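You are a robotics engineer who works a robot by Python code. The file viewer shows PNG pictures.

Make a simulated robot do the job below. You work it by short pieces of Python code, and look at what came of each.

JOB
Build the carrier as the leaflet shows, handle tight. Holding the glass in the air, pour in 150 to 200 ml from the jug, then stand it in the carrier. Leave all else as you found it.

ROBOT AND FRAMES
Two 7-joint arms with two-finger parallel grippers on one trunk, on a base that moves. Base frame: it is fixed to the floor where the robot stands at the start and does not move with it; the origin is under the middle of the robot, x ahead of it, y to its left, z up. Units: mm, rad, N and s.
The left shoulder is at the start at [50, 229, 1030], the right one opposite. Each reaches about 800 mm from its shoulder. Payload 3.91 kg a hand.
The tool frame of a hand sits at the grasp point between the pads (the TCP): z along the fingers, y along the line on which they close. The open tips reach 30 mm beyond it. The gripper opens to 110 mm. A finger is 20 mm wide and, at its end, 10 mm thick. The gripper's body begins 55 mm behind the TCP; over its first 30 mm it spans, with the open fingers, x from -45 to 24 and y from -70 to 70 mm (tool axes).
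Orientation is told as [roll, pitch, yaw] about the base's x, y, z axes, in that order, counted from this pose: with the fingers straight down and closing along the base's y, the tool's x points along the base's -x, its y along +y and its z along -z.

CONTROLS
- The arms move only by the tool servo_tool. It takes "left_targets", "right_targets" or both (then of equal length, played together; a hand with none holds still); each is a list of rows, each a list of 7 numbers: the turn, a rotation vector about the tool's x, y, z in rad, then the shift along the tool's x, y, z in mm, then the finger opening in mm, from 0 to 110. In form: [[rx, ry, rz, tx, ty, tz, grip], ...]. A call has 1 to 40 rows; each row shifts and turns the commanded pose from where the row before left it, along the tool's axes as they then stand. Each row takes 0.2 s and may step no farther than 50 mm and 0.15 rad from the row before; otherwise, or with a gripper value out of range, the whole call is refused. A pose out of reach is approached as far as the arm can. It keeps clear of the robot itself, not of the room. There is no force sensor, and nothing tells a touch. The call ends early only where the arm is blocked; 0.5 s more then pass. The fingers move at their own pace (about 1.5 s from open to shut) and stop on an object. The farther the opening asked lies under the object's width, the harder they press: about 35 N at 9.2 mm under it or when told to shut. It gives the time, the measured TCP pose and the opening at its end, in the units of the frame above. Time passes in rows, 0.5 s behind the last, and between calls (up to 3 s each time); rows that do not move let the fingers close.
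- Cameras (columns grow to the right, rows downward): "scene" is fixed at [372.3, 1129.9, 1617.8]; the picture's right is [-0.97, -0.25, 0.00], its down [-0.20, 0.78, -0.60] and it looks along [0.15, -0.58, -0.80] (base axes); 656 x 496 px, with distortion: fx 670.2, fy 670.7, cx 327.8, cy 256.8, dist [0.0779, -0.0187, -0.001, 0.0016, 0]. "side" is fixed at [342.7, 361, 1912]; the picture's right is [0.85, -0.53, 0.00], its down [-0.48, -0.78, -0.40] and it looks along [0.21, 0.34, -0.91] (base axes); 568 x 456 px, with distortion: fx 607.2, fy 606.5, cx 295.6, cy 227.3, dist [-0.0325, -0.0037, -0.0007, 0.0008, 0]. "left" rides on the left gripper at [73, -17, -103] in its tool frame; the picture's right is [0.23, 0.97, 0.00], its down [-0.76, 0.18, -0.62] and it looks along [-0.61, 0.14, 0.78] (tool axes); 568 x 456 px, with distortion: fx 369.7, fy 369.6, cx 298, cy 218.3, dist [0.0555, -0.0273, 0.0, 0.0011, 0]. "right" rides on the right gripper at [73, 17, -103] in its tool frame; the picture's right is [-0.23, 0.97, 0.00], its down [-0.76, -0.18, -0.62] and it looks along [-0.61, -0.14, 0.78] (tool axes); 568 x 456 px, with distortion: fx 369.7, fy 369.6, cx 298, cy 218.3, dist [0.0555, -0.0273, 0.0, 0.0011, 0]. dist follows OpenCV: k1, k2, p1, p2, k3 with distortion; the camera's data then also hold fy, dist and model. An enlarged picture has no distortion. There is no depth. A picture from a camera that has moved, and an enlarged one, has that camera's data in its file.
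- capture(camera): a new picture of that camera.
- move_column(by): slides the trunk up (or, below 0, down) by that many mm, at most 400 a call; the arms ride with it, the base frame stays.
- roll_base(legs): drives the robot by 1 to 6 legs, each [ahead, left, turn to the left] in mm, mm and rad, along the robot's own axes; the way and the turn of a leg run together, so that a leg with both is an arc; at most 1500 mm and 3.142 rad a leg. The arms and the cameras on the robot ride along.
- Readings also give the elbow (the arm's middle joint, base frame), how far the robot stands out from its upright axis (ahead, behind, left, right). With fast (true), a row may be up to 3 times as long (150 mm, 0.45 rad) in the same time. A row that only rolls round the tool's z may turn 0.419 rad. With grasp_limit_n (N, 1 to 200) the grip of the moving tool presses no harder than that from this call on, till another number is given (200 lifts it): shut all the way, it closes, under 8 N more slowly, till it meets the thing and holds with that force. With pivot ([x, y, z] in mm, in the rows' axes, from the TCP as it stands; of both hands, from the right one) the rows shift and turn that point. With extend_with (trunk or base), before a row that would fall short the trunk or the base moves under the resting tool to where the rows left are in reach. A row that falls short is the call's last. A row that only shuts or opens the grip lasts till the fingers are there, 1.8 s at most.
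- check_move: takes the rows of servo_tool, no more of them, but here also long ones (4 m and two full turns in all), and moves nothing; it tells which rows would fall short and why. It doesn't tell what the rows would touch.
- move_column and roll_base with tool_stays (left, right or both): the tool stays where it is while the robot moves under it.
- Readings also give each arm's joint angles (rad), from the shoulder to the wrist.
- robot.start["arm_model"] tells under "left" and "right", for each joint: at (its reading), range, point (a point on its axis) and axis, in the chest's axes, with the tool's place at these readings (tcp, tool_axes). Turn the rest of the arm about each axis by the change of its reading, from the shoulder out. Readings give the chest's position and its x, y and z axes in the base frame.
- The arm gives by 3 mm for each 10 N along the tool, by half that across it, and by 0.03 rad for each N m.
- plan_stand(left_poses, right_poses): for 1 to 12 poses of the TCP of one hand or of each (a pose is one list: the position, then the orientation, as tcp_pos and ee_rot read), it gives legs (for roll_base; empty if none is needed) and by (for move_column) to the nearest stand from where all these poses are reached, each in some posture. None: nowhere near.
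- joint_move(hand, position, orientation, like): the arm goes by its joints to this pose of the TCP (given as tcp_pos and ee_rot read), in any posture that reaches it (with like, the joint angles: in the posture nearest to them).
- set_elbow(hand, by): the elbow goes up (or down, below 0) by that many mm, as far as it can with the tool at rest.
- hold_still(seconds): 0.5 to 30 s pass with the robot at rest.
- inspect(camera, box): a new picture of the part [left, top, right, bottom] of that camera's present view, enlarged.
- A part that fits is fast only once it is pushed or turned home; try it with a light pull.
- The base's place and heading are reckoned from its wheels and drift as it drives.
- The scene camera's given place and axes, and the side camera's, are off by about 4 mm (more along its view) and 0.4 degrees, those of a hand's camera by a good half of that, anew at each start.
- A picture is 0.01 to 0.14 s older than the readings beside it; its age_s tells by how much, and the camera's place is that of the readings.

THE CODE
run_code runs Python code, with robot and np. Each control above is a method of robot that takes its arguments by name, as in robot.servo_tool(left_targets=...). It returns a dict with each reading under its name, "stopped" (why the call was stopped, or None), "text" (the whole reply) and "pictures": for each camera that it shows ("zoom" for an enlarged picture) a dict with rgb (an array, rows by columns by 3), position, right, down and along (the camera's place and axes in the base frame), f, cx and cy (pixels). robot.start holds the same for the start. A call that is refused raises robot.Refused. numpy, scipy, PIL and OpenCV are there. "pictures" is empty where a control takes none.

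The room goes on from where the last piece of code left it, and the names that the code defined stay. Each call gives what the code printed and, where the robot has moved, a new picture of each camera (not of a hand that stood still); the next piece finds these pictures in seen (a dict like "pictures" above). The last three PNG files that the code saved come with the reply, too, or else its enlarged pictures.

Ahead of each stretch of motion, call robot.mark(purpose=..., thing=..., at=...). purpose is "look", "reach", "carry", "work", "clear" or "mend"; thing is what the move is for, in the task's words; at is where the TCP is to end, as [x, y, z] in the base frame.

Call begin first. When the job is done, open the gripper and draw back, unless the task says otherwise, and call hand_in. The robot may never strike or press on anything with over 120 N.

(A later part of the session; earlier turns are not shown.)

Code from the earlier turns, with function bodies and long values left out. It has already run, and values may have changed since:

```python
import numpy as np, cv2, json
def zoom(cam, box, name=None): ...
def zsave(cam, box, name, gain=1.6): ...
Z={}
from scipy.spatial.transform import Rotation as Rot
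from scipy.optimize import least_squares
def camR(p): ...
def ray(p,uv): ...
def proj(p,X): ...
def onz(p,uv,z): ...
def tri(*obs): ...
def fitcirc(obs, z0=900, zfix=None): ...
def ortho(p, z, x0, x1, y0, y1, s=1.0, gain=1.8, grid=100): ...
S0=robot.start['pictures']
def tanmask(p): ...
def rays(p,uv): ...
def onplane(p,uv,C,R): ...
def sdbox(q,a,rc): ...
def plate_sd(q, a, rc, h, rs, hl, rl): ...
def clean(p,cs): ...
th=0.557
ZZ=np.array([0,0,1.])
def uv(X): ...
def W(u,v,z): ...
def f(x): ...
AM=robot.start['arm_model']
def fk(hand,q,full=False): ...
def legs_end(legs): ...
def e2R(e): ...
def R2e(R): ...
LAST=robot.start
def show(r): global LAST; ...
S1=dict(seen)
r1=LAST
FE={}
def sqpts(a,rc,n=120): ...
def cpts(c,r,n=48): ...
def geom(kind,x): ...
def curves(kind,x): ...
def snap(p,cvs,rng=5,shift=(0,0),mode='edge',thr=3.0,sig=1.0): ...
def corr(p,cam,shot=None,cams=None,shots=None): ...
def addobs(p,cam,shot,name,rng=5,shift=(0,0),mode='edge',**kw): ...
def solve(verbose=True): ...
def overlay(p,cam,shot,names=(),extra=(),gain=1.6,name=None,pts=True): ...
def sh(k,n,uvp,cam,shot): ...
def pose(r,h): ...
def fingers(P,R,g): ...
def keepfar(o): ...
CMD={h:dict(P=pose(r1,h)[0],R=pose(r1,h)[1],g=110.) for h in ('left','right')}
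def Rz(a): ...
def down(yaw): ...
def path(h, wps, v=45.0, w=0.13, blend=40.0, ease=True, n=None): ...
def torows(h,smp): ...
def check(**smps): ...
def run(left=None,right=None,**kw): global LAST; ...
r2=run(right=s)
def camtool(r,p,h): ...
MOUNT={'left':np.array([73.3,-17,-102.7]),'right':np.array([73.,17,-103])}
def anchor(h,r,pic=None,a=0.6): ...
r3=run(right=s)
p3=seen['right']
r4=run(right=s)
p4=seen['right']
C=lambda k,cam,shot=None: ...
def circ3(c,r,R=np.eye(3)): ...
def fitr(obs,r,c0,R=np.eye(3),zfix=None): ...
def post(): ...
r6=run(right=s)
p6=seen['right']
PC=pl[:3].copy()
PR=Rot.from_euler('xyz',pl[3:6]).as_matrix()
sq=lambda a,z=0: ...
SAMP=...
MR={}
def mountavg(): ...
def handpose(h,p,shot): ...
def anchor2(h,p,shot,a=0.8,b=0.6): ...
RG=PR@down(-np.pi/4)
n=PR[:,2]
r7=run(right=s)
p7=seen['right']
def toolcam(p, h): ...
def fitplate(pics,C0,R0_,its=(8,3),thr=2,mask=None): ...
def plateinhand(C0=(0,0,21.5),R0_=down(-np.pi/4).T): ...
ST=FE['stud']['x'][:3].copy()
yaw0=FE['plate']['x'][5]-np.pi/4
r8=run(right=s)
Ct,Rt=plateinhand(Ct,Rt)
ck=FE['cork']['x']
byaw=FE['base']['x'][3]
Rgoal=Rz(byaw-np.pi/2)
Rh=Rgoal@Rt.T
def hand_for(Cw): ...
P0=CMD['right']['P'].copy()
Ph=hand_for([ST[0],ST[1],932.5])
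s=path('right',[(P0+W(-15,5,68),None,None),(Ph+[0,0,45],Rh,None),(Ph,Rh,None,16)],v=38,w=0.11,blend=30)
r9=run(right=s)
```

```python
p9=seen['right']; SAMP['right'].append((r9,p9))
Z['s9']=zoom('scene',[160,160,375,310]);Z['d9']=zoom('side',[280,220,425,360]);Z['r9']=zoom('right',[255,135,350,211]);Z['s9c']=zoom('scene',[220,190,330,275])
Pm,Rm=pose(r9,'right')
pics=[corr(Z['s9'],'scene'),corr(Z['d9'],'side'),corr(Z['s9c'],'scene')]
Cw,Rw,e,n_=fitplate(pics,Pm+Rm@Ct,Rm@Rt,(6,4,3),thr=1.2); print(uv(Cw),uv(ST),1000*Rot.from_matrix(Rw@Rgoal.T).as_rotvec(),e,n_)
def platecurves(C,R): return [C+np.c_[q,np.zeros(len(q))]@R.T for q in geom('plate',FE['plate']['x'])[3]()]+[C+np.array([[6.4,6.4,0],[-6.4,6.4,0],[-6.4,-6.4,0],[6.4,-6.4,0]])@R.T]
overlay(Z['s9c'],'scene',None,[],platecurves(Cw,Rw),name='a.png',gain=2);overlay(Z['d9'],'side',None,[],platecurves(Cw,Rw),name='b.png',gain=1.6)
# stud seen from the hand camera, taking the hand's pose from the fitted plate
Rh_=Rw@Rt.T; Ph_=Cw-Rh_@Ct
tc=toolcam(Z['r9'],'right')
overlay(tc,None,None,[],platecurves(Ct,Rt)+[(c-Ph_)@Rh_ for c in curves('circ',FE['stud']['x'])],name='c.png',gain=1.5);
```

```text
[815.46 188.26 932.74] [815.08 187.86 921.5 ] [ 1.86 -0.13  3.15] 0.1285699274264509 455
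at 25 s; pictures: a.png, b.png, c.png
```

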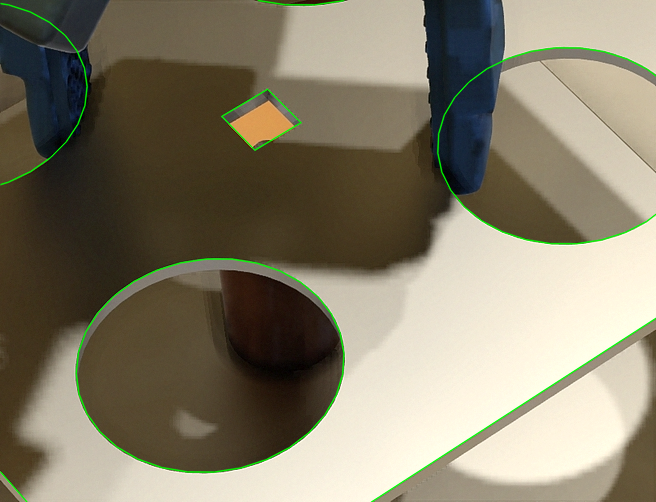

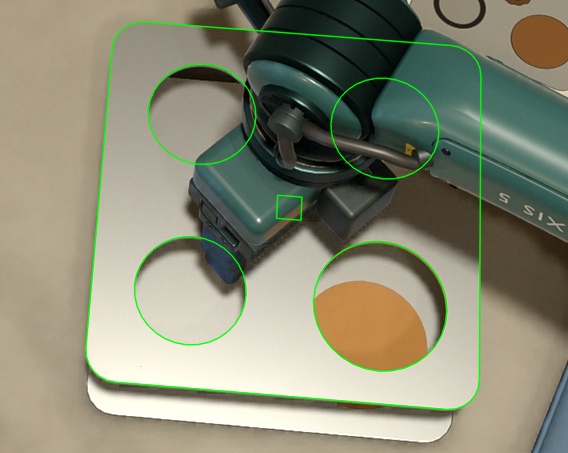

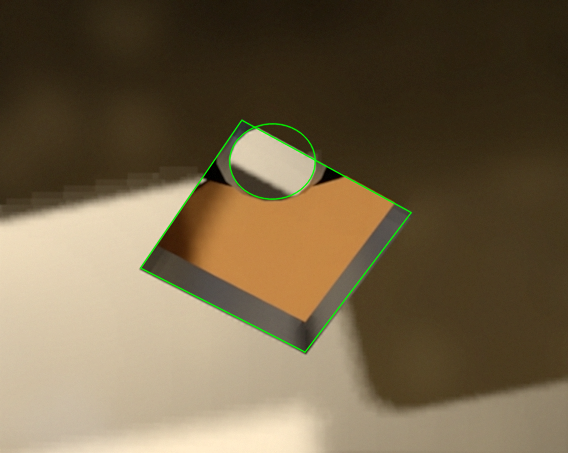

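```python
d=ST-Cw; d[2]=0
P0=CMD['right']['P'].copy(); Rn=Rot.from_rotvec([-0.0015,0,-0.004]).as_matrix()@CMD['right']['R']
s=path('right',[(P0+d+[0,0,-16],Rn,None,8),(P0+d+[0,0,-26.3],None,None,4)],blend=2)
r10=run(right=s)
Z['s10']=zoom('scene',[160,160,375,320]);Z['d10']=zoom('side',[280,220,425,360]);Z['r10']=zsave('right',[240,130,370,235],'c.png',1.8);Z['s10c']=zoom('scene',[220,190,330,275])
pics=[corr(Z['s10'],'scene'),corr(Z['d10'],'side'),corr(Z['s10c'],'scene')]
Cw2,Rw2,e,n_=fitplate(pics,Cw+d+[0,0,-26],Rgoal,(6,4,3),thr=1.2); print(uv(Cw2),uv(ST),1000*Rot.from_matrix(Rw2@Rgoal.T).as_rotvec(),e,n_)
overlay(Z['s10c'],'scene',None,['stud'],platecurves(Cw2,Rw2),name='a.png',gain=2);
```

```text
right uv [812.74 186.31 926.9 ] rot [-0.001, 0.001, -1.421] grip 80.2 meas-cmd(uv) [-1.58 -1.38 -0.35] mrad [-0.2   0.03 -1.55] q [1.662, -0.051, -1.744, 1.438, -1.456, 1.405, 0.319] elb [ 766.7  -105.92 1164.3 ]
clock 26.6 chest [303.7, 286.7, 1139.7] rows 7
[815.02 187.8  906.3 ] [815.08 187.86 921.5 ] [ 0.42 -0.26 -5.13] 0.12977133587050105 478
at 27 s; pictures: scene, right, side, c.png, a.png
```

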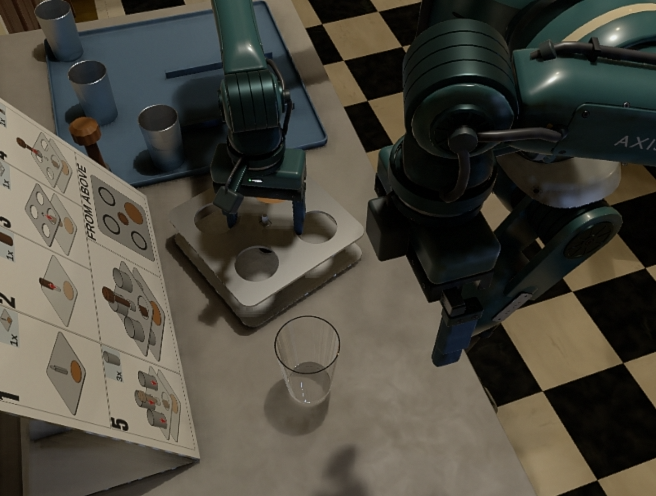

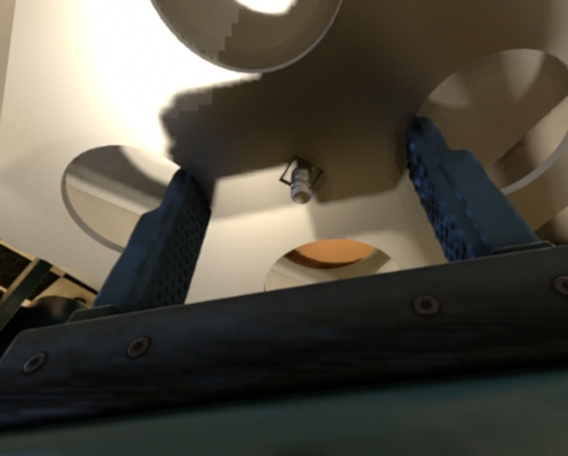

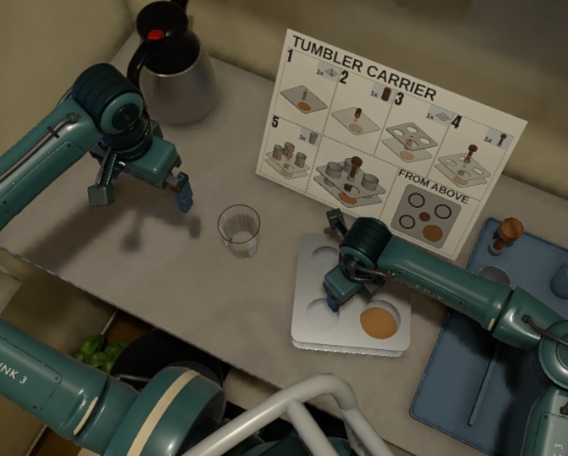

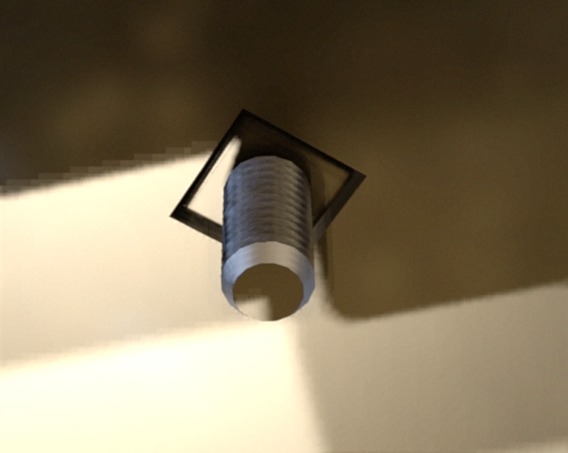

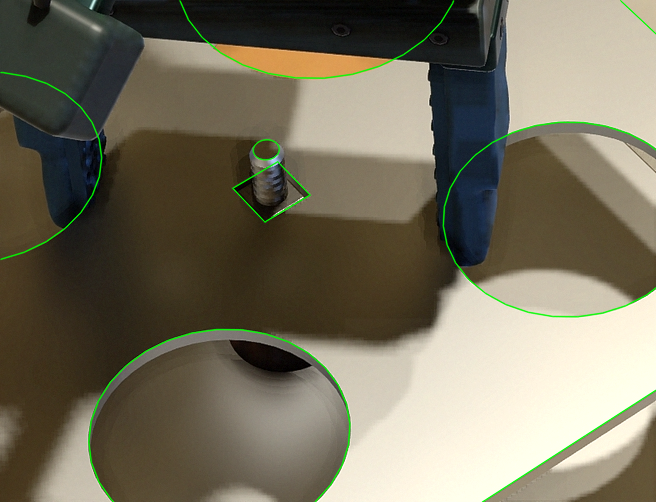

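```python
Z['leafR']=zoom('side',[440,100,545,275])
print('leaf BR',tri((corr(Z['r1_t1'],'right','r1'),(395,128)),(corr(S0['side'],'side'),(456,260))))
sc=corr(S0['side'],'side')
BL=onz(sc,(256,174),852);BR=onz(sc,(456,260),852);print(uv(BL),uv(BR))
def f(x):
    e=(BR-BL)/np.linalg.norm(BR-BL); n=np.cross(ZZ,e); up=n*x[0]+ZZ*x[1]
    return np.r_[proj(sc,BL+up)[0]-(288,29),proj(sc,BR+up)[0]-(527,122)]
s=least_squares(f,[100,250]);print('leaf top back,up',s.x,s.fun)
KN=FE['knob']['x'][:3].copy(); pc=corr(Z['h_si'],'side')
for q in [(255,153),(271,192),(303,221),(345,231),(385,221),(410,193),(416,160),(326,85)]:
    X=onz(pc,q,KN[2]-6)-KN; print(round(np.degrees(np.arctan2(X[1],X[0])-th)%30,1),round(np.linalg.norm(X[:2]),1),end=' | ')
zs={'knobtop':0,'crest':-6,'knoblow':-24,'collar':-91,'foot':-107.5}
ex=[circ3(KN+[0,0,-6],20),circ3(KN+[0,0,-24],20),circ3(KN+[0,0,-91.5],13.5),circ3(KN+[0,0,-107.5],13.5)]
overlay(Z['h_si'],'side',None,[],ex,name='a.png',gain=2,pts=False);overlay(Z['h_sc'],'scene',None,[],ex,name='b.png',gain=2,pts=False);overlay(Z['r1_knob'],'right','r1',[],ex,name='c.png',gain=2,pts=False);
```

```text
leaf BR (array([812.34, 555.3 , 830.44]), [0.11, 0.11])
[963.61 463.7  852.  ] [972.99  43.55 852.  ]
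leaf top back,up [149.97 258.68] [-0.23  1.01  0.71 -0.72]
24.0 19.8 | 25.9 19.7 | 25.9 20.2 | 25.7 20.0 | 26.6 19.9 | 27.4 19.7 | 24.7 20.0 | 25.4 19.7 |
at 27 s; pictures: a.png, b.png, c.png
```

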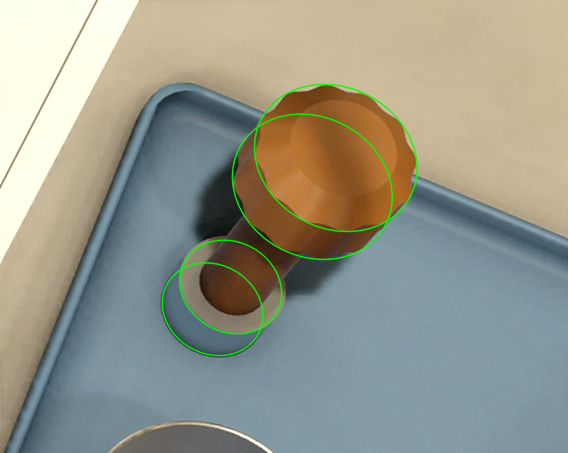

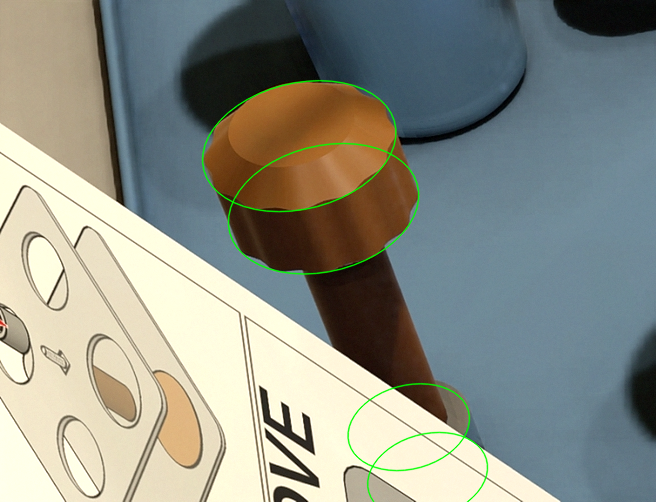

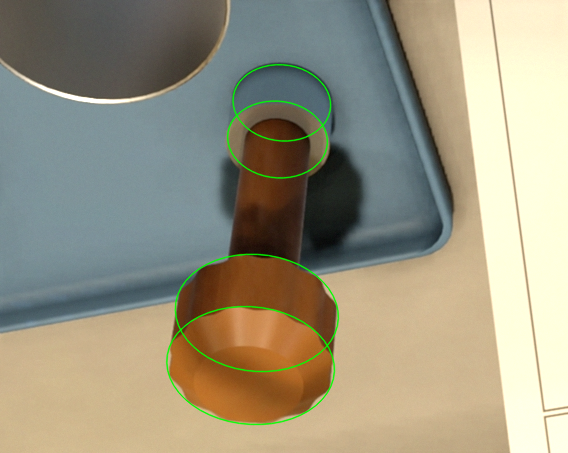

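```python
P0=CMD['right']['P'].copy()
# anchor the command on the fitted plate
Rh_=Rw2@Rt.T; Ph_=Cw2-Rh_@Ct; print(uv(Ph_),uv(P0)); CMD['right']['P']=0.5*(P0+Ph_); P0=CMD['right']['P'].copy()
robot.mark(purpose='clear',thing='top plate of the carrier',at=[float(x) for x in P0+[0,0,50]])
run(right=[(P0,CMD['right']['R'],96.)])
YK=th+np.radians(10.5)
robot.mark(purpose='reach',thing='handle of the carrier',at=[float(x) for x in KN+[0,0,2]])
s=path('right',[(P0+[0,0,55],None,96,30),(W(900,60,1035),down(th-0.9),75),(KN+W(-8,-3,68),down(YK),54),(KN+[0,0,45],None,54,20)],v=45,w=0.14,blend=30)
check(right=s); r11=run(right=s)
```

```text
[814.64 188.03 927.35] [814.32 187.69 927.25]
right uv [812.99 186.51 927.4 ] rot [0.001, 0.001, -1.421] grip 96.3 meas-cmd(uv) [-1.5  -1.35  0.1 ] mrad [ 0.1  -1.94 -1.55] q [1.662, -0.052, -1.744, 1.436, -1.456, 1.405, 0.319] elb [ 768.33 -103.87 1163.7 ]
clock 27.3 chest [303.6, 286.6, 1139.8] rows 1
check: every row is in reach
right uv [1025.81  -12.94 1006.9 ] rot [-0.001, 0.0, 0.743] grip 54.1 meas-cmd(uv) [ 0.65  0.84 -0.34] mrad [-0.74 -0.68  2.74] q [1.676, 0.154, -1.578, 0.752, -1.506, 1.653, -2.716] elb [ 770.04 -169.97 1169.7 ]
clock 31.8 chest [303.6, 286.6, 1139.7] rows 20
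at 32 s; pictures: scene, right, side
```

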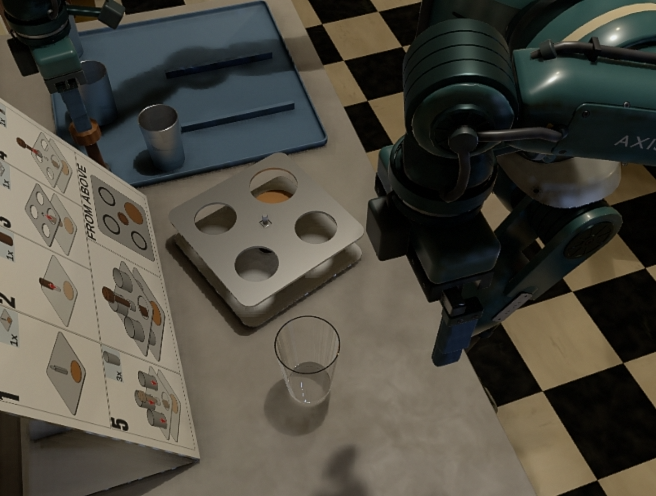

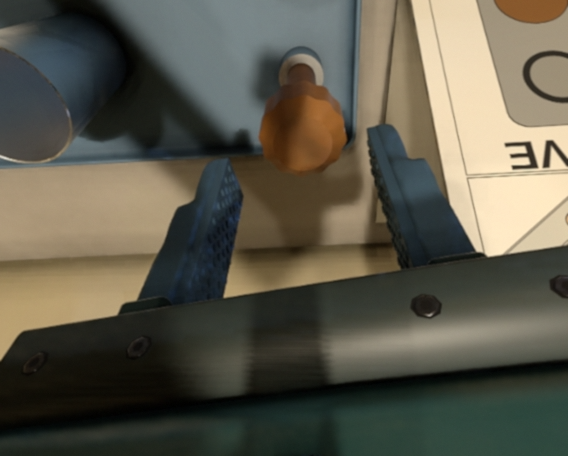

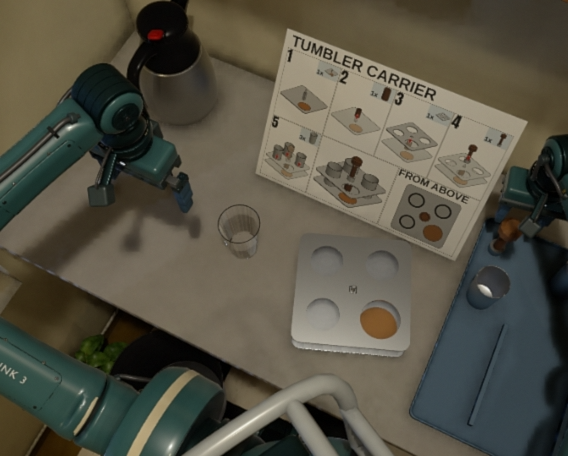

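```python
p11=seen['right']; SAMP['right'].append((r11,p11)); mountavg()
Z['r11']=zoom('right',[230,35,380,185]);Z['r11t']=zoom('right',[0,10,190,175])
Z['s11']=zoom('scene',[160,145,375,320]);Z['d11']=zoom('side',[280,222,425,360]);Z['s11c']=zoom('scene',[220,190,330,275])
pics=[corr(Z['s11'],'scene'),corr(Z['d11'],'side'),corr(Z['s11c'],'scene')]
Cw2,Rw2,e,n_=fitplate(pics,Cw2,Rgoal,(6,4,3),thr=1.2); print(uv(Cw2),uv(ST),1000*Rot.from_matrix(Rw2@Rgoal.T).as_rotvec(),e,n_)
FE['collar']=dict(kind='circ',x=np.r_[KN+[0,0,-89.5],13.5],pri=lambda x,f: np.array([(x[0]-f['knob'][0])/0.1,(x[1]-f['knob'][1])/0.1]))
print(addobs(Z['r11'],'right','r11','knob',rng=9,thr=0.7),addobs(Z['r11t'],'right','r11','t2',rng=8,mode='bright',thr=1),addobs(Z['r11'],'right','r11','collar',rng=7,thr=3),addobs(Z['h_si'],'side',None,'collar',rng=4,thr=2),addobs(Z['r1_knob'],'right','r1','collar',rng=4,thr=2))
solve()
overlay(Z['r11'],'right','r11',['knob','collar'],[circ3(FE['knob']['x'][:3]+[0,0,-6],20)],name='a.png',gain=2);overlay(Z['r11t'],'right','r11',['t2'],name='b.png',gain=2);
Z['s11h']=zsave('scene',[0,40,150,180],'c.png',3)
```

```text
[815.1  187.87 906.16] [815.08 187.86 921.5 ] [-0.37 -0.61 -4.81] 0.12328229245430045 558
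38 21 19 41 39
scene [ 14.5    1.95  -0.48  -4.57  -7.74 -11.41]
side [ -3.37   2.92  -1.23   0.94  -7.49 -17.15]
left [-0.82  1.45  0.8   0.16 -0.82 -0.8 ]
right [-0.97 -2.01 -1.21  1.88 -0.03  1.36]
r1 [ 0.15 -0.76  1.16 -0.12  0.57  0.75]
l1 [-0.1   0.18  0.04  0.01 -0.07 -0.07]
r2 [-0.49  0.26 -0.11 -0.28 -0.78  0.1 ]
r4 [ 0.82 -0.4  -0.39  0.61  0.69 -0.6 ]
r6 [-0.08  0.32 -0.7   0.12  0.07 -0.23]
r11 [-0.53  0.33 -0.03 -0.16 -0.55  0.1 ]
base [591.61 589.75 856.83   0.94  99.29  16.82] [813.95 187.86 856.83]
collar [876.29 530.14 873.23  14.  ] [1024.09  -13.24  873.23]
cork [602.38 521.4  857.59  35.87] [786.96 124.15 857.59]
glass [475.83 780.16 954.22  36.23] [816.33 410.69 954.22]
knob [876.28 530.1  962.93  12.99] [1024.06  -13.27  962.93]
plate [870.57 250.12 869.84   0.11   0.     0.56  99.94  16.41  48.93  28.8   48.9   34.24] [ 871.2  -247.91  869.84]
sl [658.67 357.9  900.39  14.  ] [748.31 -44.4  900.39]
stud [591.63 589.77 921.96   2.96] [813.98 187.86 921.96]
t1 [792.78 471.18 942.71  28.47] [922.03 -19.14 942.71]
t2 [937.05 406.35 942.67  28.46] [1010.23 -150.44  942.67]
t3 [1064.12  276.31  942.71   28.49] [1049.34 -328.    942.71]
[('cork', 'scene', 25, 0.09), ('cork', 'side', 48, 0.12), ('base', 'side', 68, 0.22), ('stud', 'scene', 45, 0.03), ('stud', 'side', 48, 0.05), ('sl', 'scene', 30, 0.06), ('sl', 'side', 30, 0.02), ('knob', 'scene', 27, 0.05), ('knob', 'side', 34, 0.05), ('plate', 'scene', 244, 0.08), ('plate', 'side', 46, 0.11), ('glass', 'scene', 48, 0.07), ('glass', 'side', 48, 0.12), ('t1', 'scene', 48, 0.1), ('t1', 'side', 42, 0.11), ('cork', 'r1', 48, 0.09), ('sl', 'r1', 47, 0.04), ('t1', 'r1', 47, 0.07), ('t2', 'scene', 48, 0.05), ('t3', 'scene', 41, 0.08), ('plate', 'r1', 168, 0.15), ('glass', 'l1', 44, 0.13), ('stud', 'r1', 41, 0.05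), ('knob', 'r1', 46, 0.09), ('sl', 'r2', 48, 0.02), ('plate', 'r2', 64, 0.08), ('cork', 'r4', 38, 0.05), ('base', 'r4', 24, 0.09), ('base', 'r4', 14, 0.1), ('plate', 'r6', 90, 0.04), ('plate', 'r6', 85, 0.06), ('knob', 'r11', 38, 0.16), ('t2', 'r11', 21, 0.09), ('collar', 'r11', 19, 0.04), ('collar', 'side', 41, 0.04), ('collar', 'r1', 39, 0.08)]
at 32 s; pictures: a.png, b.png, c.png
```

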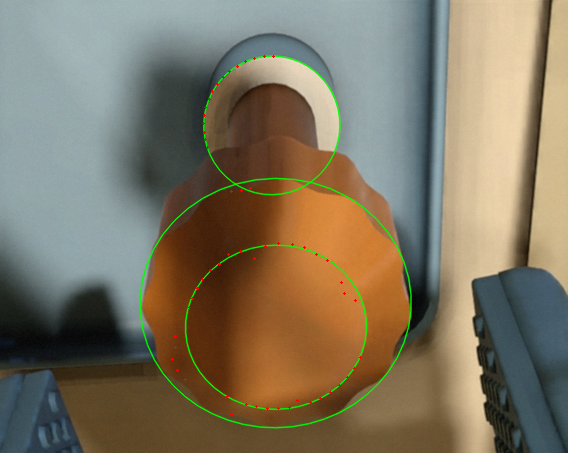

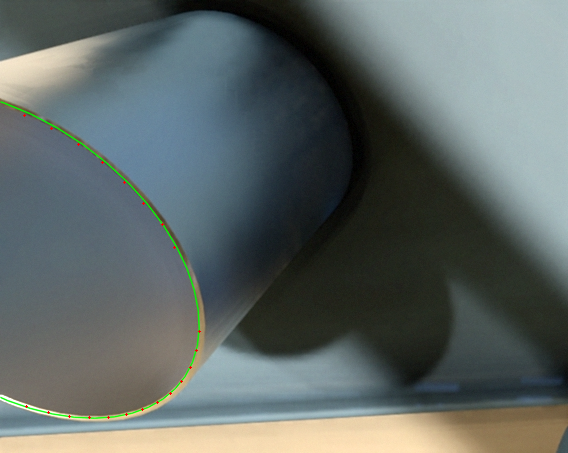

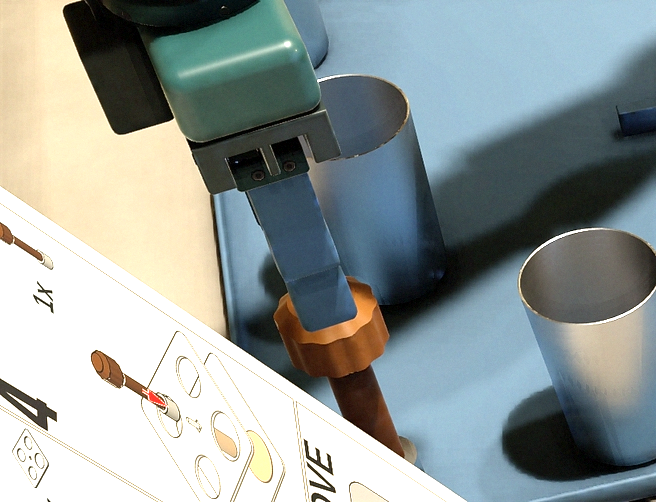

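```python
anchor2('right',p11,'r11')
KN=FE['knob']['x'][:3].copy(); ST=FE['stud']['x'][:3].copy()
s=path('right',[(KN+[0,0,25],down(YK),51,20),(KN+[0,0,0],None,50,16)],blend=5)
s+=[(s[-1][0],s[-1][1],25.)]
r12=run(right=s)
Z['r12']=zoom('right',[220,35,385,260])
tc=toolcam(Z['r12'],'right')
def handlecurves(top,ax=np.array([0,0,1.]),R=np.eye(3)): return [circ3(top,13,R),circ3(top+ax*6,20,R),circ3(top+ax*89.7,14,R),circ3(top+ax*107.7,14,R)]
overlay(tc,None,None,[],handlecurves(np.zeros(3)),name='a.png',gain=2.5);
```

```text
right uv [1023.52  -12.46  962.  ] rot [-0.001, 0.001, 0.743] grip 38.8 meas-cmd(uv) [-0.53  0.8  -0.93] mrad [-1.41  0.06  2.74] q [1.606, 0.169, -1.597, 0.792, -1.531, 1.581, -2.691] elb [ 774.71 -173.82 1148.9 ]
clock 33.6 chest [303.7, 286.6, 1139.7] rows 6
at 34 s; pictures: scene, right, side, a.png
```

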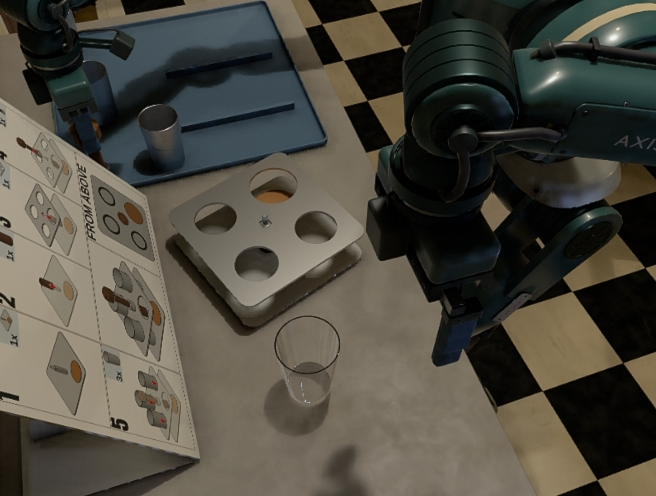

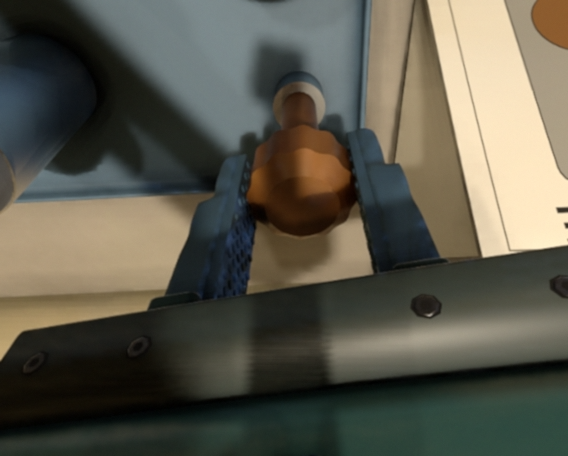

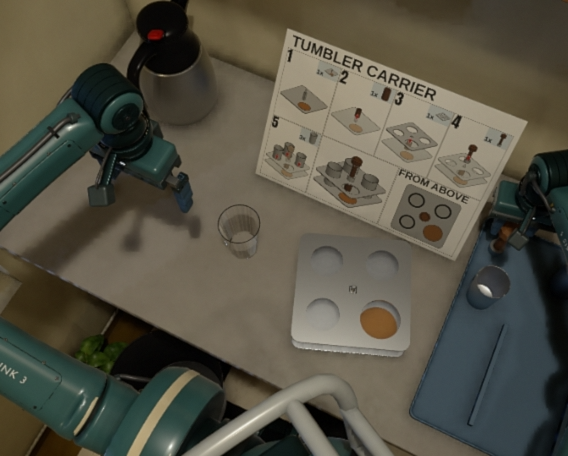

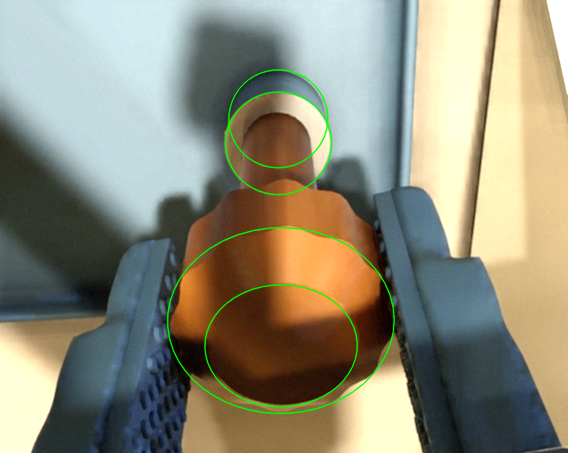

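```python
anchor('right',r12,seen['right'],0.3)
pics=[corr(Z['s11'],'scene'),corr(Z['d11'],'side'),corr(Z['s11c'],'scene')]
CP,RP,e,n_=fitplate(pics,Cw2+ST-[592.56,590.35,921.5],Rgoal,(4,3),thr=1.2); print(uv(CP),Rot.from_matrix(RP).as_euler('xyz'))
byaw=Rot.from_matrix(RP).as_euler('xyz')[2]+np.pi/2; E1=Rz(byaw)[:,0];E2=Rz(byaw)[:,1]
def frame(z,x):
    z=np.array(z,float);z/=np.linalg.norm(z);x=np.array(x,float);x=x-z*(x@z);x/=np.linalg.norm(x);return np.stack([x,np.cross(z,x),z],1)
al=np.radians(35)
RL=frame(-E2*np.sin(al)-ZZ*np.cos(al),E2)
web=CP-88*E1+49*E2-3*ZZ
PLh=web-RL[:,2]*18
def ik(h,P,R,q0,chest,Rc,it=200):
    rng=np.array(AM[h]['range']);q=np.array(q0,float);Pc=Rc.T@(P-chest);Rr=Rc.T@R
    for _ in range(it):
        p,T,pts,ax=fk(h,q,True);e=np.r_[(Pc-p)/300,Rot.from_matrix(Rr@T.T).as_rotvec()]
        if np.linalg.norm(e)<1e-4: break
        J=np.vstack([np.cross(ax,p-pts).T/300,ax.T]);dq=J.T@np.linalg.solve(J@J.T+1e-3*np.eye(6),e);q=np.clip(q+np.clip(dq,-.2,.2),rng[:,0],rng[:,1])
    return q,np.linalg.norm(e),chest+pts@Rc.T
chest=np.array(r12['chest position']);Rc=np.array(r12['chest axes']).T
for dz in (0,60,90,120):
    q=np.array(r12['left_joint angles']); s=path('left',[(PLh-RL[:,2]*70-ZZ*dz,RL,50),(PLh-ZZ*dz,RL,50)])
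    for P,R,g in s: q,e,pts=ik('left',P,R,q,chest,Rc)
    print(dz,q,round(e,3),uv(pts[3]),uv(pts[5])); check(left=s)
```

```text
[813.99 187.89 906.64] [ 0.   -0.   -0.63]
0 [-0.95  2.2   0.56  2.51  1.03 -0.44  0.53] 0.025 [ 618.4   559.05 1236.49] [ 673.33  312.31 1073.59]
check: left hand would fall short: row 9, 10, 11, 12 (row 9: joint 4 at its end (1 is at the shoulder); short by 6.0 mm and 0.017 rad; the last pose is in reach with the trunk moved by 50.0 mm; with extend_with the robot looks for a place from which the rows are in reach)
60 [ 0.19  0.94 -0.63  2.44  0.98 -1.21 -0.16] 0.0 [506.12 556.36 954.11] [ 669.55  311.14 1014.05]
check: left hand would fall short: row 9, 10, 11 (row 9: joint 4 at its end (1 is at the shoulder); short by 23.0 mm and 0.087 rad; another posture of the arm reaches the last pose; with extend_with the robot looks for a place from which the rows are in reach)
90 [ 0.18  0.96 -0.72  2.38  0.92 -1.1  -0.18] 0.0 [502.3  559.65 957.5 ] [669.55 311.14 984.05]
check: left hand would fall short: row 9, 10, 11 (row 9: joint 4 at its end (1 is at the shoulder); short by 31.0 mm and 0.105 rad; another posture of the arm reaches the last pose; with extend_with the robot looks for a place from which the rows are in reach)
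120 [ 0.15  0.95 -0.77  2.31  0.88 -1.03 -0.22] 0.0 [496.28 556.92 952.48] [669.55 311.14 954.05]
check: left hand would fall short: row 9, 10 (row 9: joint 4 at its end (1 is at the shoulder); short by 34.0 mm and 0.105 rad; another posture of the arm reaches the last pose; with extend_with the robot looks for a place from which the rows are in reach)
at 34 s; pictures: scene, side
```

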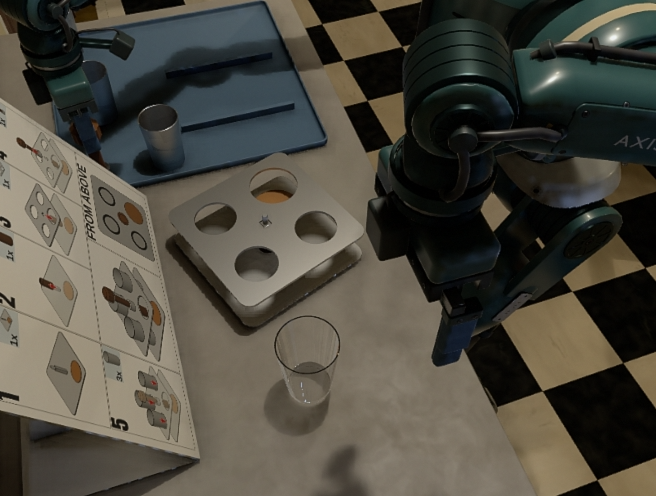

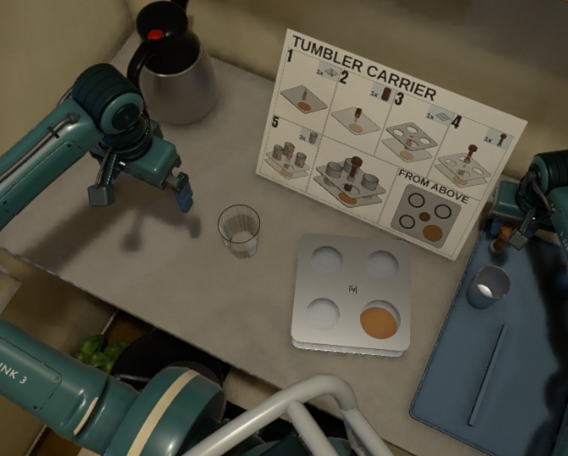

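```python
dz=100
s=path('left',[(PLh+W(20,90,110)-ZZ*dz,RL,50),(PLh+W(0,10,40)-ZZ*dz,RL,46),(PLh-ZZ*dz,RL,46)])
q=np.array(r12['left_joint angles'])
for P,R,g in s:
    q,e,pts=ik('left',P,R,q,chest,Rc); print(q,round(e,3),uv(P)+[0,0,dz],uv(pts[3])+[0,0,dz],round(np.linalg.norm(pts[5]-pts[1])))
check(left=s);
```

```text
[ 0.12  2.09  0.22  1.87  2.18 -1.69  0.34] 0.0 [ 739.    488.71 1261.58] [ 453.81  579.55 1398.05] 394
[ 0.15  2.02  0.21  1.96  2.14 -1.64  0.32] 0.0 [ 738.26  472.83 1241.95] [ 451.75  589.5  1379.85] 372
[ 0.18  1.94  0.19  2.06  2.1  -1.58  0.29] 0.0 [ 737.42  454.98 1219.87] [ 451.51  599.7  1357.51] 350
[ 0.21  1.86  0.15  2.14  2.04 -1.53  0.25] 0.0 [ 736.59  437.12 1197.8 ] [ 453.26  608.63 1332.87] 328
[ 0.24  1.77  0.11  2.21  1.98 -1.49  0.21] 0.0 [ 735.76  419.27 1175.73] [ 456.98  616.05 1304.78] 309
[ 0.33  1.64  0.01  2.28  1.89 -1.48  0.17] 0.0 [ 734.93  401.41 1153.66] [ 464.39  621.68 1266.46] 292
[ 0.43  1.68 -0.2   2.33  1.88 -1.31  0.06] 0.0 [ 734.09  383.56 1131.59] [ 457.6   620.85 1275.64] 277
[ 0.43  1.68 -0.3   2.38  1.83 -1.19 -0.03] 0.0 [ 733.26  365.7  1109.52] [ 458.54  621.23 1272.2 ] 265
[ 0.4   1.64 -0.36  2.41  1.77 -1.09 -0.12] 0.0 [ 732.43  347.85 1087.45] [ 463.59  622.11 1261.3 ] 257
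[ 0.36  1.59 -0.41  2.42  1.69 -1.02 -0.21] 0.0 [ 731.6   329.99 1065.38] [ 470.82  622.59 1243.05] 253
[ 0.32  1.51 -0.46  2.42  1.61 -0.98 -0.3 ] 0.0 [ 730.63  311.88 1043.21] [ 478.58  621.4  1218.18] 253
[ 0.29  1.38 -0.51  2.43  1.47 -0.99 -0.31] 0.0 [ 726.95  288.54 1018.96] [ 488.66  615.54 1180.55] 250
[ 0.29  1.23 -0.6   2.45  1.27 -1.04 -0.22] 0.0 [719.83 258.59 992.1 ] [ 500.73  601.39 1135.06] 246
[ 0.27  1.08 -0.7   2.44  1.07 -1.09 -0.15] 0.0 [712.27 227.98 964.22] [ 509.69  581.07 1093.39] 247
[ 0.23  1.   -0.77  2.39  0.94 -1.07 -0.16] 0.0 [710.2  213.29 931.28] [ 507.54  567.14 1069.62] 262
[ 0.21  0.98 -0.79  2.36  0.91 -1.05 -0.17] 0.0 [710.2  210.07 918.39] [ 505.65  563.04 1063.1 ] 270
check: every row is in reach
at 34 s; pictures: scene, side
```

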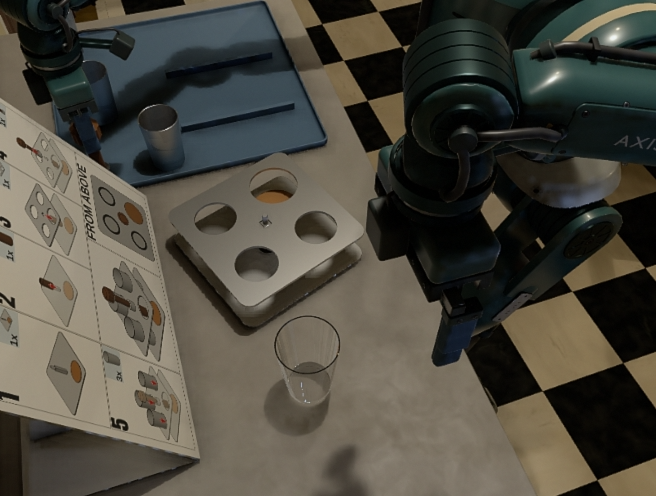

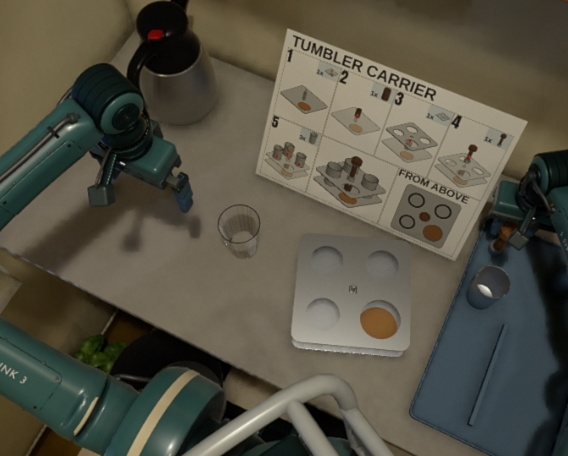

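```python
robot.mark(purpose='carry',thing='handle onto the stud',at=[float(ST[0]),float(ST[1]),1030.])
z0=np.array(LAST['chest position'])[2]
r=show(robot.move_column(by=100))
for h in CMD:
    CMD[h]['P']=CMD[h]['P']+[0,0,100]; print(h,uv(pose(r,h)[0]-CMD[h]['P'])); anchor(h,r,None,0.5)
YS=th+np.radians(68)
P0=CMD['right']['P'].copy()
Ph=ST+[0,0,107.7+6]
sr=path('right',[(P0+W(-110,25,8),down(YK+0.15),None),(Ph+[0,0,28],down(YS),None),(Ph,None,None,14)],v=32,w=0.1,blend=40)
sl=path('left',[(PLh+W(20,90,110),RL,50),(PLh+W(0,10,40),RL,46,30)],w=0.12,blend=30)
N=max(len(sr),len(sl))
sr=path('right',[(P0+W(-110,25,8),down(YK+0.15),None),(Ph+[0,0,28],down(YS),None),(Ph,None,None,14)],v=32,w=0.1,blend=40,n=N)
sl=path('left',[(PLh+W(20,90,110),RL,50),(PLh+W(0,10,40),RL,46,30)],w=0.12,blend=30,n=N)
c=check(left=sl,right=sr)
if 'fall short' not in c['text']: r13=run(left=sl,right=sr)
```

```text
left xyz [365.4, 811.9, 1267.0] uv [ 739.37  496.01 1267.  ] rot [0.0, 0.0, 0.571] grip 109.9 q [0.103, 2.114, 0.22, 1.836, 2.185, -1.712, 0.344] elbow [ 454.4   577.36 1407.  ]
right xyz [875.4, 530.0, 1061.5] uv [1023.26  -12.89 1061.5 ] rot [-0.001, 0.001, 0.743] grip 38.7 q [1.614, 0.169, -1.623, 0.794, -1.508, 1.569, -2.693] elbow [ 772.48 -175.14 1249.7 ]
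stopped None clock 35.4 base [299.7, 288.4, 0.571] chest [303.3, 287.2, 1238.9]
left [ 0.11  1.7  -1.5 ]
right [-0.67  0.14 -1.28]
check: every row is in reach
left uv [710.26 219.62 957.8 ] rot [0.002, -0.605, -0.633] grip 46.7 meas-cmd(uv) [ 0.06 -0.45 -0.59] mrad [ 4.79  3.76 -0.71] q [0.262, 1.035, -0.712, 2.429, 1.019, -1.119, -0.143] elb [ 511.5   571.25 1084.2 ]
right uv [ 814.78  189.4  1037.9 ] rot [-0.004, -0.001, 1.743] grip 38.7 meas-cmd(uv) [0.81 1.54 2.24] mrad [ 1.67 -3.77 -0.83] q [1.578, -0.044, -1.625, 1.433, -1.56, 1.518, -2.838] elb [ 770.57 -107.27 1244.  ]
clock 39.3 chest [303.3, 286.5, 1242.3] rows 17
at 39 s; pictures: scene, right, left, side
```

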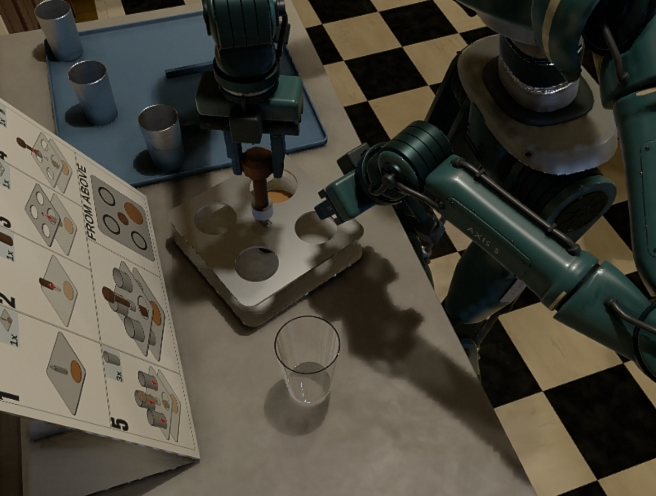

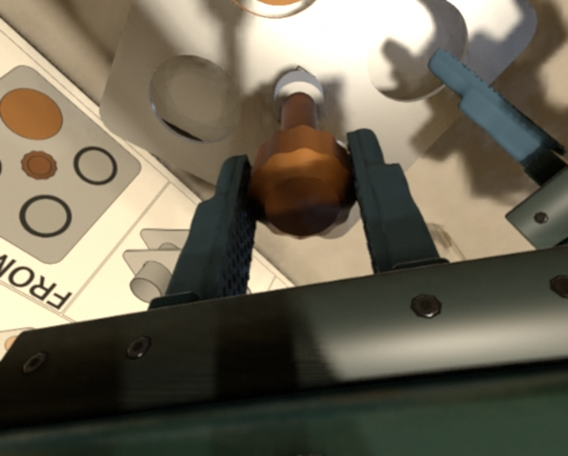

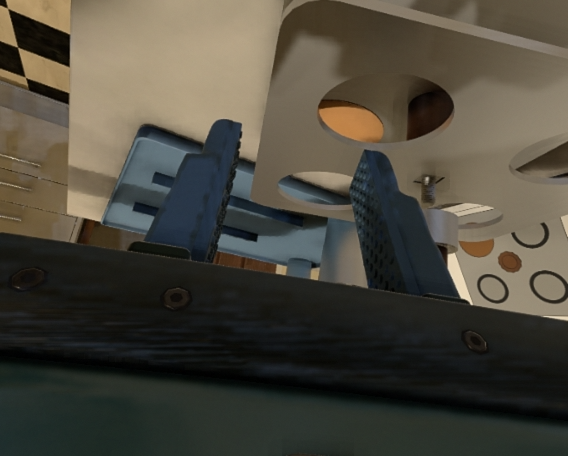

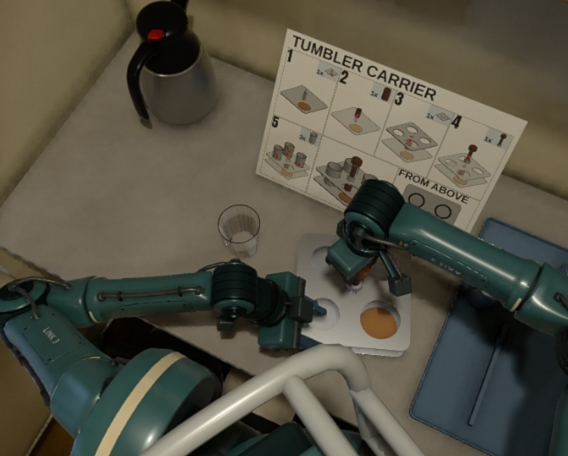

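```python
p13r=seen['right'];p13l=seen['left'];SAMP['right'].append((r13,p13r));SAMP['left'].append((r13,p13l));mountavg()
print([camtool(r,p,'left') for r,p in SAMP['left']])
FE['top']=dict(kind='plate',x=np.r_[CP,Rot.from_matrix(RP).as_euler('xyz'),FE['plate']['x'][6:]],pri=lambda x,f: np.r_[(x[6:]-f['plate'][6:])/0.05,x[3:5]/0.002,(x[:2]-f['stud'][:2])/0.3])
Z['l13']=zoom('left',[240,0,568,260]);Z['l13c']=zoom('left',[385,155,480,255]);Z['r13']=zoom('right',[90,0,330,180]);Z['r13b']=zoom('right',[320,0,560,180]);Z['r13c']=zoom('right',[252,50,348,140]);Z['s13']=zoom('scene',[215,140,325,240]);Z['d13']=zoom('side',[315,245,410,320])
for k,cam,shot,rng in (('s11','scene',None,3),('d11','side',None,3),('s11c','scene',None,3),('l13','left','l13',9),('r13','right','r13',6),('r13b','right','r13',6)): print(k,addobs(Z[k],cam,shot,'top',rng=rng,thr=1.2),end='; ')
overlay(Z['l13'],'left','l13',['top','stud'],name='a.png',gain=2);overlay(Z['r13'],'right','r13',['top'],name='b.png',gain=1.3);overlay(Z['s13'],'scene',None,['stud'],name='c.png',gain=3);
```

```text
[array([  74.3 ,  -17.6 , -101.89]), array([  73.89,  -16.6 , -101.3 ]), array([  72.93,  -15.72, -102.13])]
s11 239; d11 241; s11c 78; l13 156; r13 49; r13b 34;
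at 39 s; pictures: a.png, b.png, c.png
```

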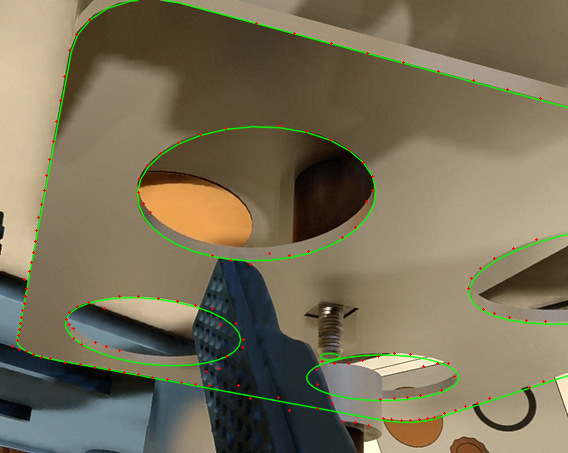

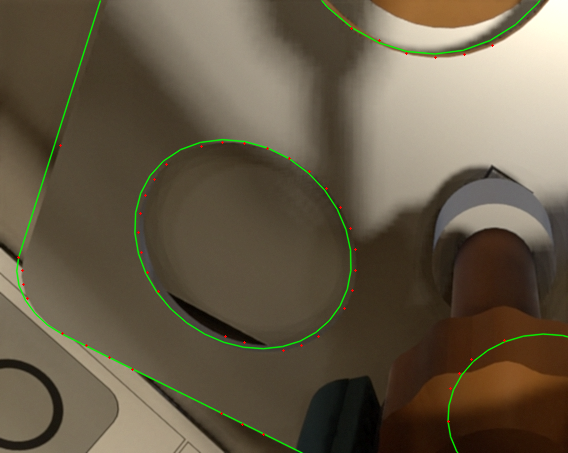

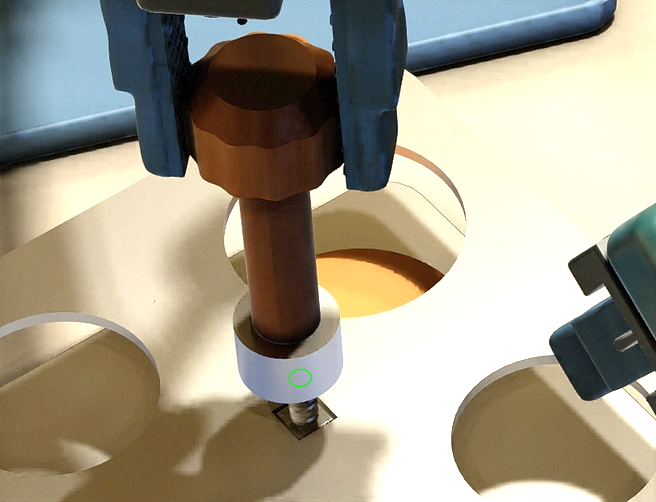

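```python
MOUNT['left']=np.array([73.4,-16.8,-102.3])
solve(False)
for k,cam,shot,rng in (('l13','left','l13',3),('r13','right','r13',3),('r13b','right','r13',3)): print(k,addobs(Z[k],cam,shot,'top',rng=rng,thr=1.5),end='; ')
solve()
ST=FE['stud']['x'][:3].copy()
Ph_,Rh_=handpose('right',p13r,'r13'); print('hand',uv(Ph_),1000*Rot.from_matrix(Rh_@down(YS).T).as_rotvec())
cs,cr,cl,cd=corr(Z['s13'],'scene'),corr(Z['r13c'],'right','r13'),corr(Z['l13c'],'left','l13'),corr(Z['d13'],'side')
def near(p,P,c):  # keep edge points on the camera's side of a circle
    q=onplane(p,P,c,np.eye(3)); d=(p['position']-c)[:2]; d/=np.linalg.norm(d); return P[q@d>2]
def fithandle(foot,pics,its=(8,4)):
    out=[]
    for c in (foot,foot+[0,0,18]):
        for rng in its:
            obs=[]
            for p in pics:
                P=snap(p,[circ3(c,14)],rng,thr=1.2)
                if len(P): P=near(p,P,c)
                if len(P): obs.append((p,P))
            c,e=fitr(obs,14,c)
        out.append(c); print(uv(c),round(e,2),[len(P) for p,P in obs])
    return out
foot,col=fithandle(Ph_-[0,0,107.7],[cs,cr,cd])
top=Ph_.copy()
for rng in (8,4): top,e=fitr([(cs,snap(cs,[circ3(top,13)],rng,thr=0.8))],13,top,zfix=foot[2]+107.7)
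print('top',uv(top),'stud',uv(ST))
ex=[circ3(foot,14),circ3(col,14),circ3(top,13)]
overlay(Z['s13'],'scene',None,['stud'],ex,name='a.png',gain=2);overlay(Z['l13c'],'left','l13',['stud'],ex,name='b.png',gain=2);overlay(Z['d13'],'side',None,['stud'],ex,name='c.png',gain=2);
```

```text
l13 155; r13 58; r13b 50; scene [ 15.2    1.52   0.08  -4.72  -7.68 -12.25]
side [ -3.3    2.89  -1.03   0.34  -7.97 -17.4 ]
left [-1.16  1.67  0.24  1.06 -1.02  3.68]
right [-1.08 -2.48 -1.43  2.62  0.11  0.95]
r1 [ 0.19 -0.62  1.16 -0.19  0.78  0.82]
l1 [ 0.    0.15  0.05  0.02  0.01 -0.05]
r2 [-0.35  0.37 -0.2  -0.31 -0.71  0.25]
r4 [ 0.85 -0.36 -0.53  0.58  0.73 -0.58]
r6 [-0.28  0.41 -0.65  0.02 -0.   -0.23]
r11 [-0.19  0.25  0.03 -0.15 -0.33  0.1 ]
l13 [-0.14  0.06 -0.04  0.07 -0.1   0.38]
r13 [-0.36 -0.35  0.11  0.28 -0.46 -0.27]
base [590.89 589.44 856.86   0.95  99.27  16.85] [813.18 187.97 856.86]
collar [875.5  530.01 873.1   14.  ] [1023.35  -12.93  873.1 ]
cork [601.66 521.13 857.75  35.85] [786.2  124.29 857.75]
glass [475.09 779.67 954.45  36.2 ] [815.45 410.67 954.45]
knob [875.49 529.97 962.83  12.97] [1023.32  -12.95  962.83]
plate [869.95 250.07 869.73   0.11   0.     0.56  99.93  16.51  48.93  28.83  48.9   34.26] [ 870.65 -247.62  869.73]
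sl [658.04 357.75 900.47  13.99] [747.7  -44.2  900.47]
stud [590.91 589.46 922.11   2.96] [813.21 187.98 922.11]
t1 [792.04 471.04 942.69  28.45] [921.34 -18.86 942.69]
t2 [936.2  406.42 942.65  28.43] [1009.54 -149.92  942.65]
t3 [1063.17  276.66  942.69   28.45] [1048.72 -327.2   942.69]
top [590.91 589.51 906.78  -0.    -0.    -0.63  99.93  16.51  48.93  28.86  48.9   34.27] [813.23 188.02 906.78]
[('cork', 'scene', 25, 0.09), ('cork', 'side', 48, 0.12), ('base', 'side', 68, 0.24), ('stud', 'scene', 45, 0.03), ('stud', 'side', 48, 0.05), ('sl', 'scene', 30, 0.06), ('sl', 'side', 30, 0.02), ('knob', 'scene', 27, 0.05), ('knob', 'side', 34, 0.05), ('plate', 'scene', 244, 0.06), ('plate', 'side', 46, 0.12), ('glass', 'scene', 48, 0.08), ('glass', 'side', 48, 0.11), ('t1', 'scene', 48, 0.09), ('t1', 'side', 42, 0.11), ('cork', 'r1', 48, 0.09), ('sl', 'r1', 47, 0.04), ('t1', 'r1', 47, 0.07), ('t2', 'scene', 48, 0.06), ('t3', 'scene', 41, 0.07), ('plate', 'r1', 168, 0.15), ('glass', 'l1', 44, 0.12), ('stud', 'r1', 41, 0.05), ('knob', 'r1', 46, 0.1), ('sl', 'r2', 48, 0.02), ('plate', 'r2', 64, 0.07), ('cork', 'r4', 38, 0.04), ('base', 'r4', 24, 0.09), ('base', 'r4', 14, 0.1), ('plate', 'r6', 90, 0.05), ('plate', 'r6', 85, 0.05), ('knob', 'r11', 38, 0.15), ('t2', 'r11', 21, 0.09), ('collar', 'r11', 19, 0.04), ('collar', 'side', 41, 0.04), ('collar', 'r1', 39, 0.08), ('top', 'scene', 239, 0.08), ('top', 'side', 241, 0.1), ('top', 'scene', 78, 0.04), ('top', 'l13', 155, 0.07), ('top', 'r13', 58, 0.06), ('top', 'r13', 50, 0.05)]
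hand [ 814.61  189.18 1038.  ] [ 1.1  -4.13 -1.6 ]
[815.32 188.46 929.63] 0.05 [22, 20, 19]
[815.06 188.53 947.78] 0.03 [22, 22, 21]
top [ 813.83  188.42 1037.33] stud [813.21 187.98 922.11]
at 39 s; pictures: a.png, b.png, c.png
```

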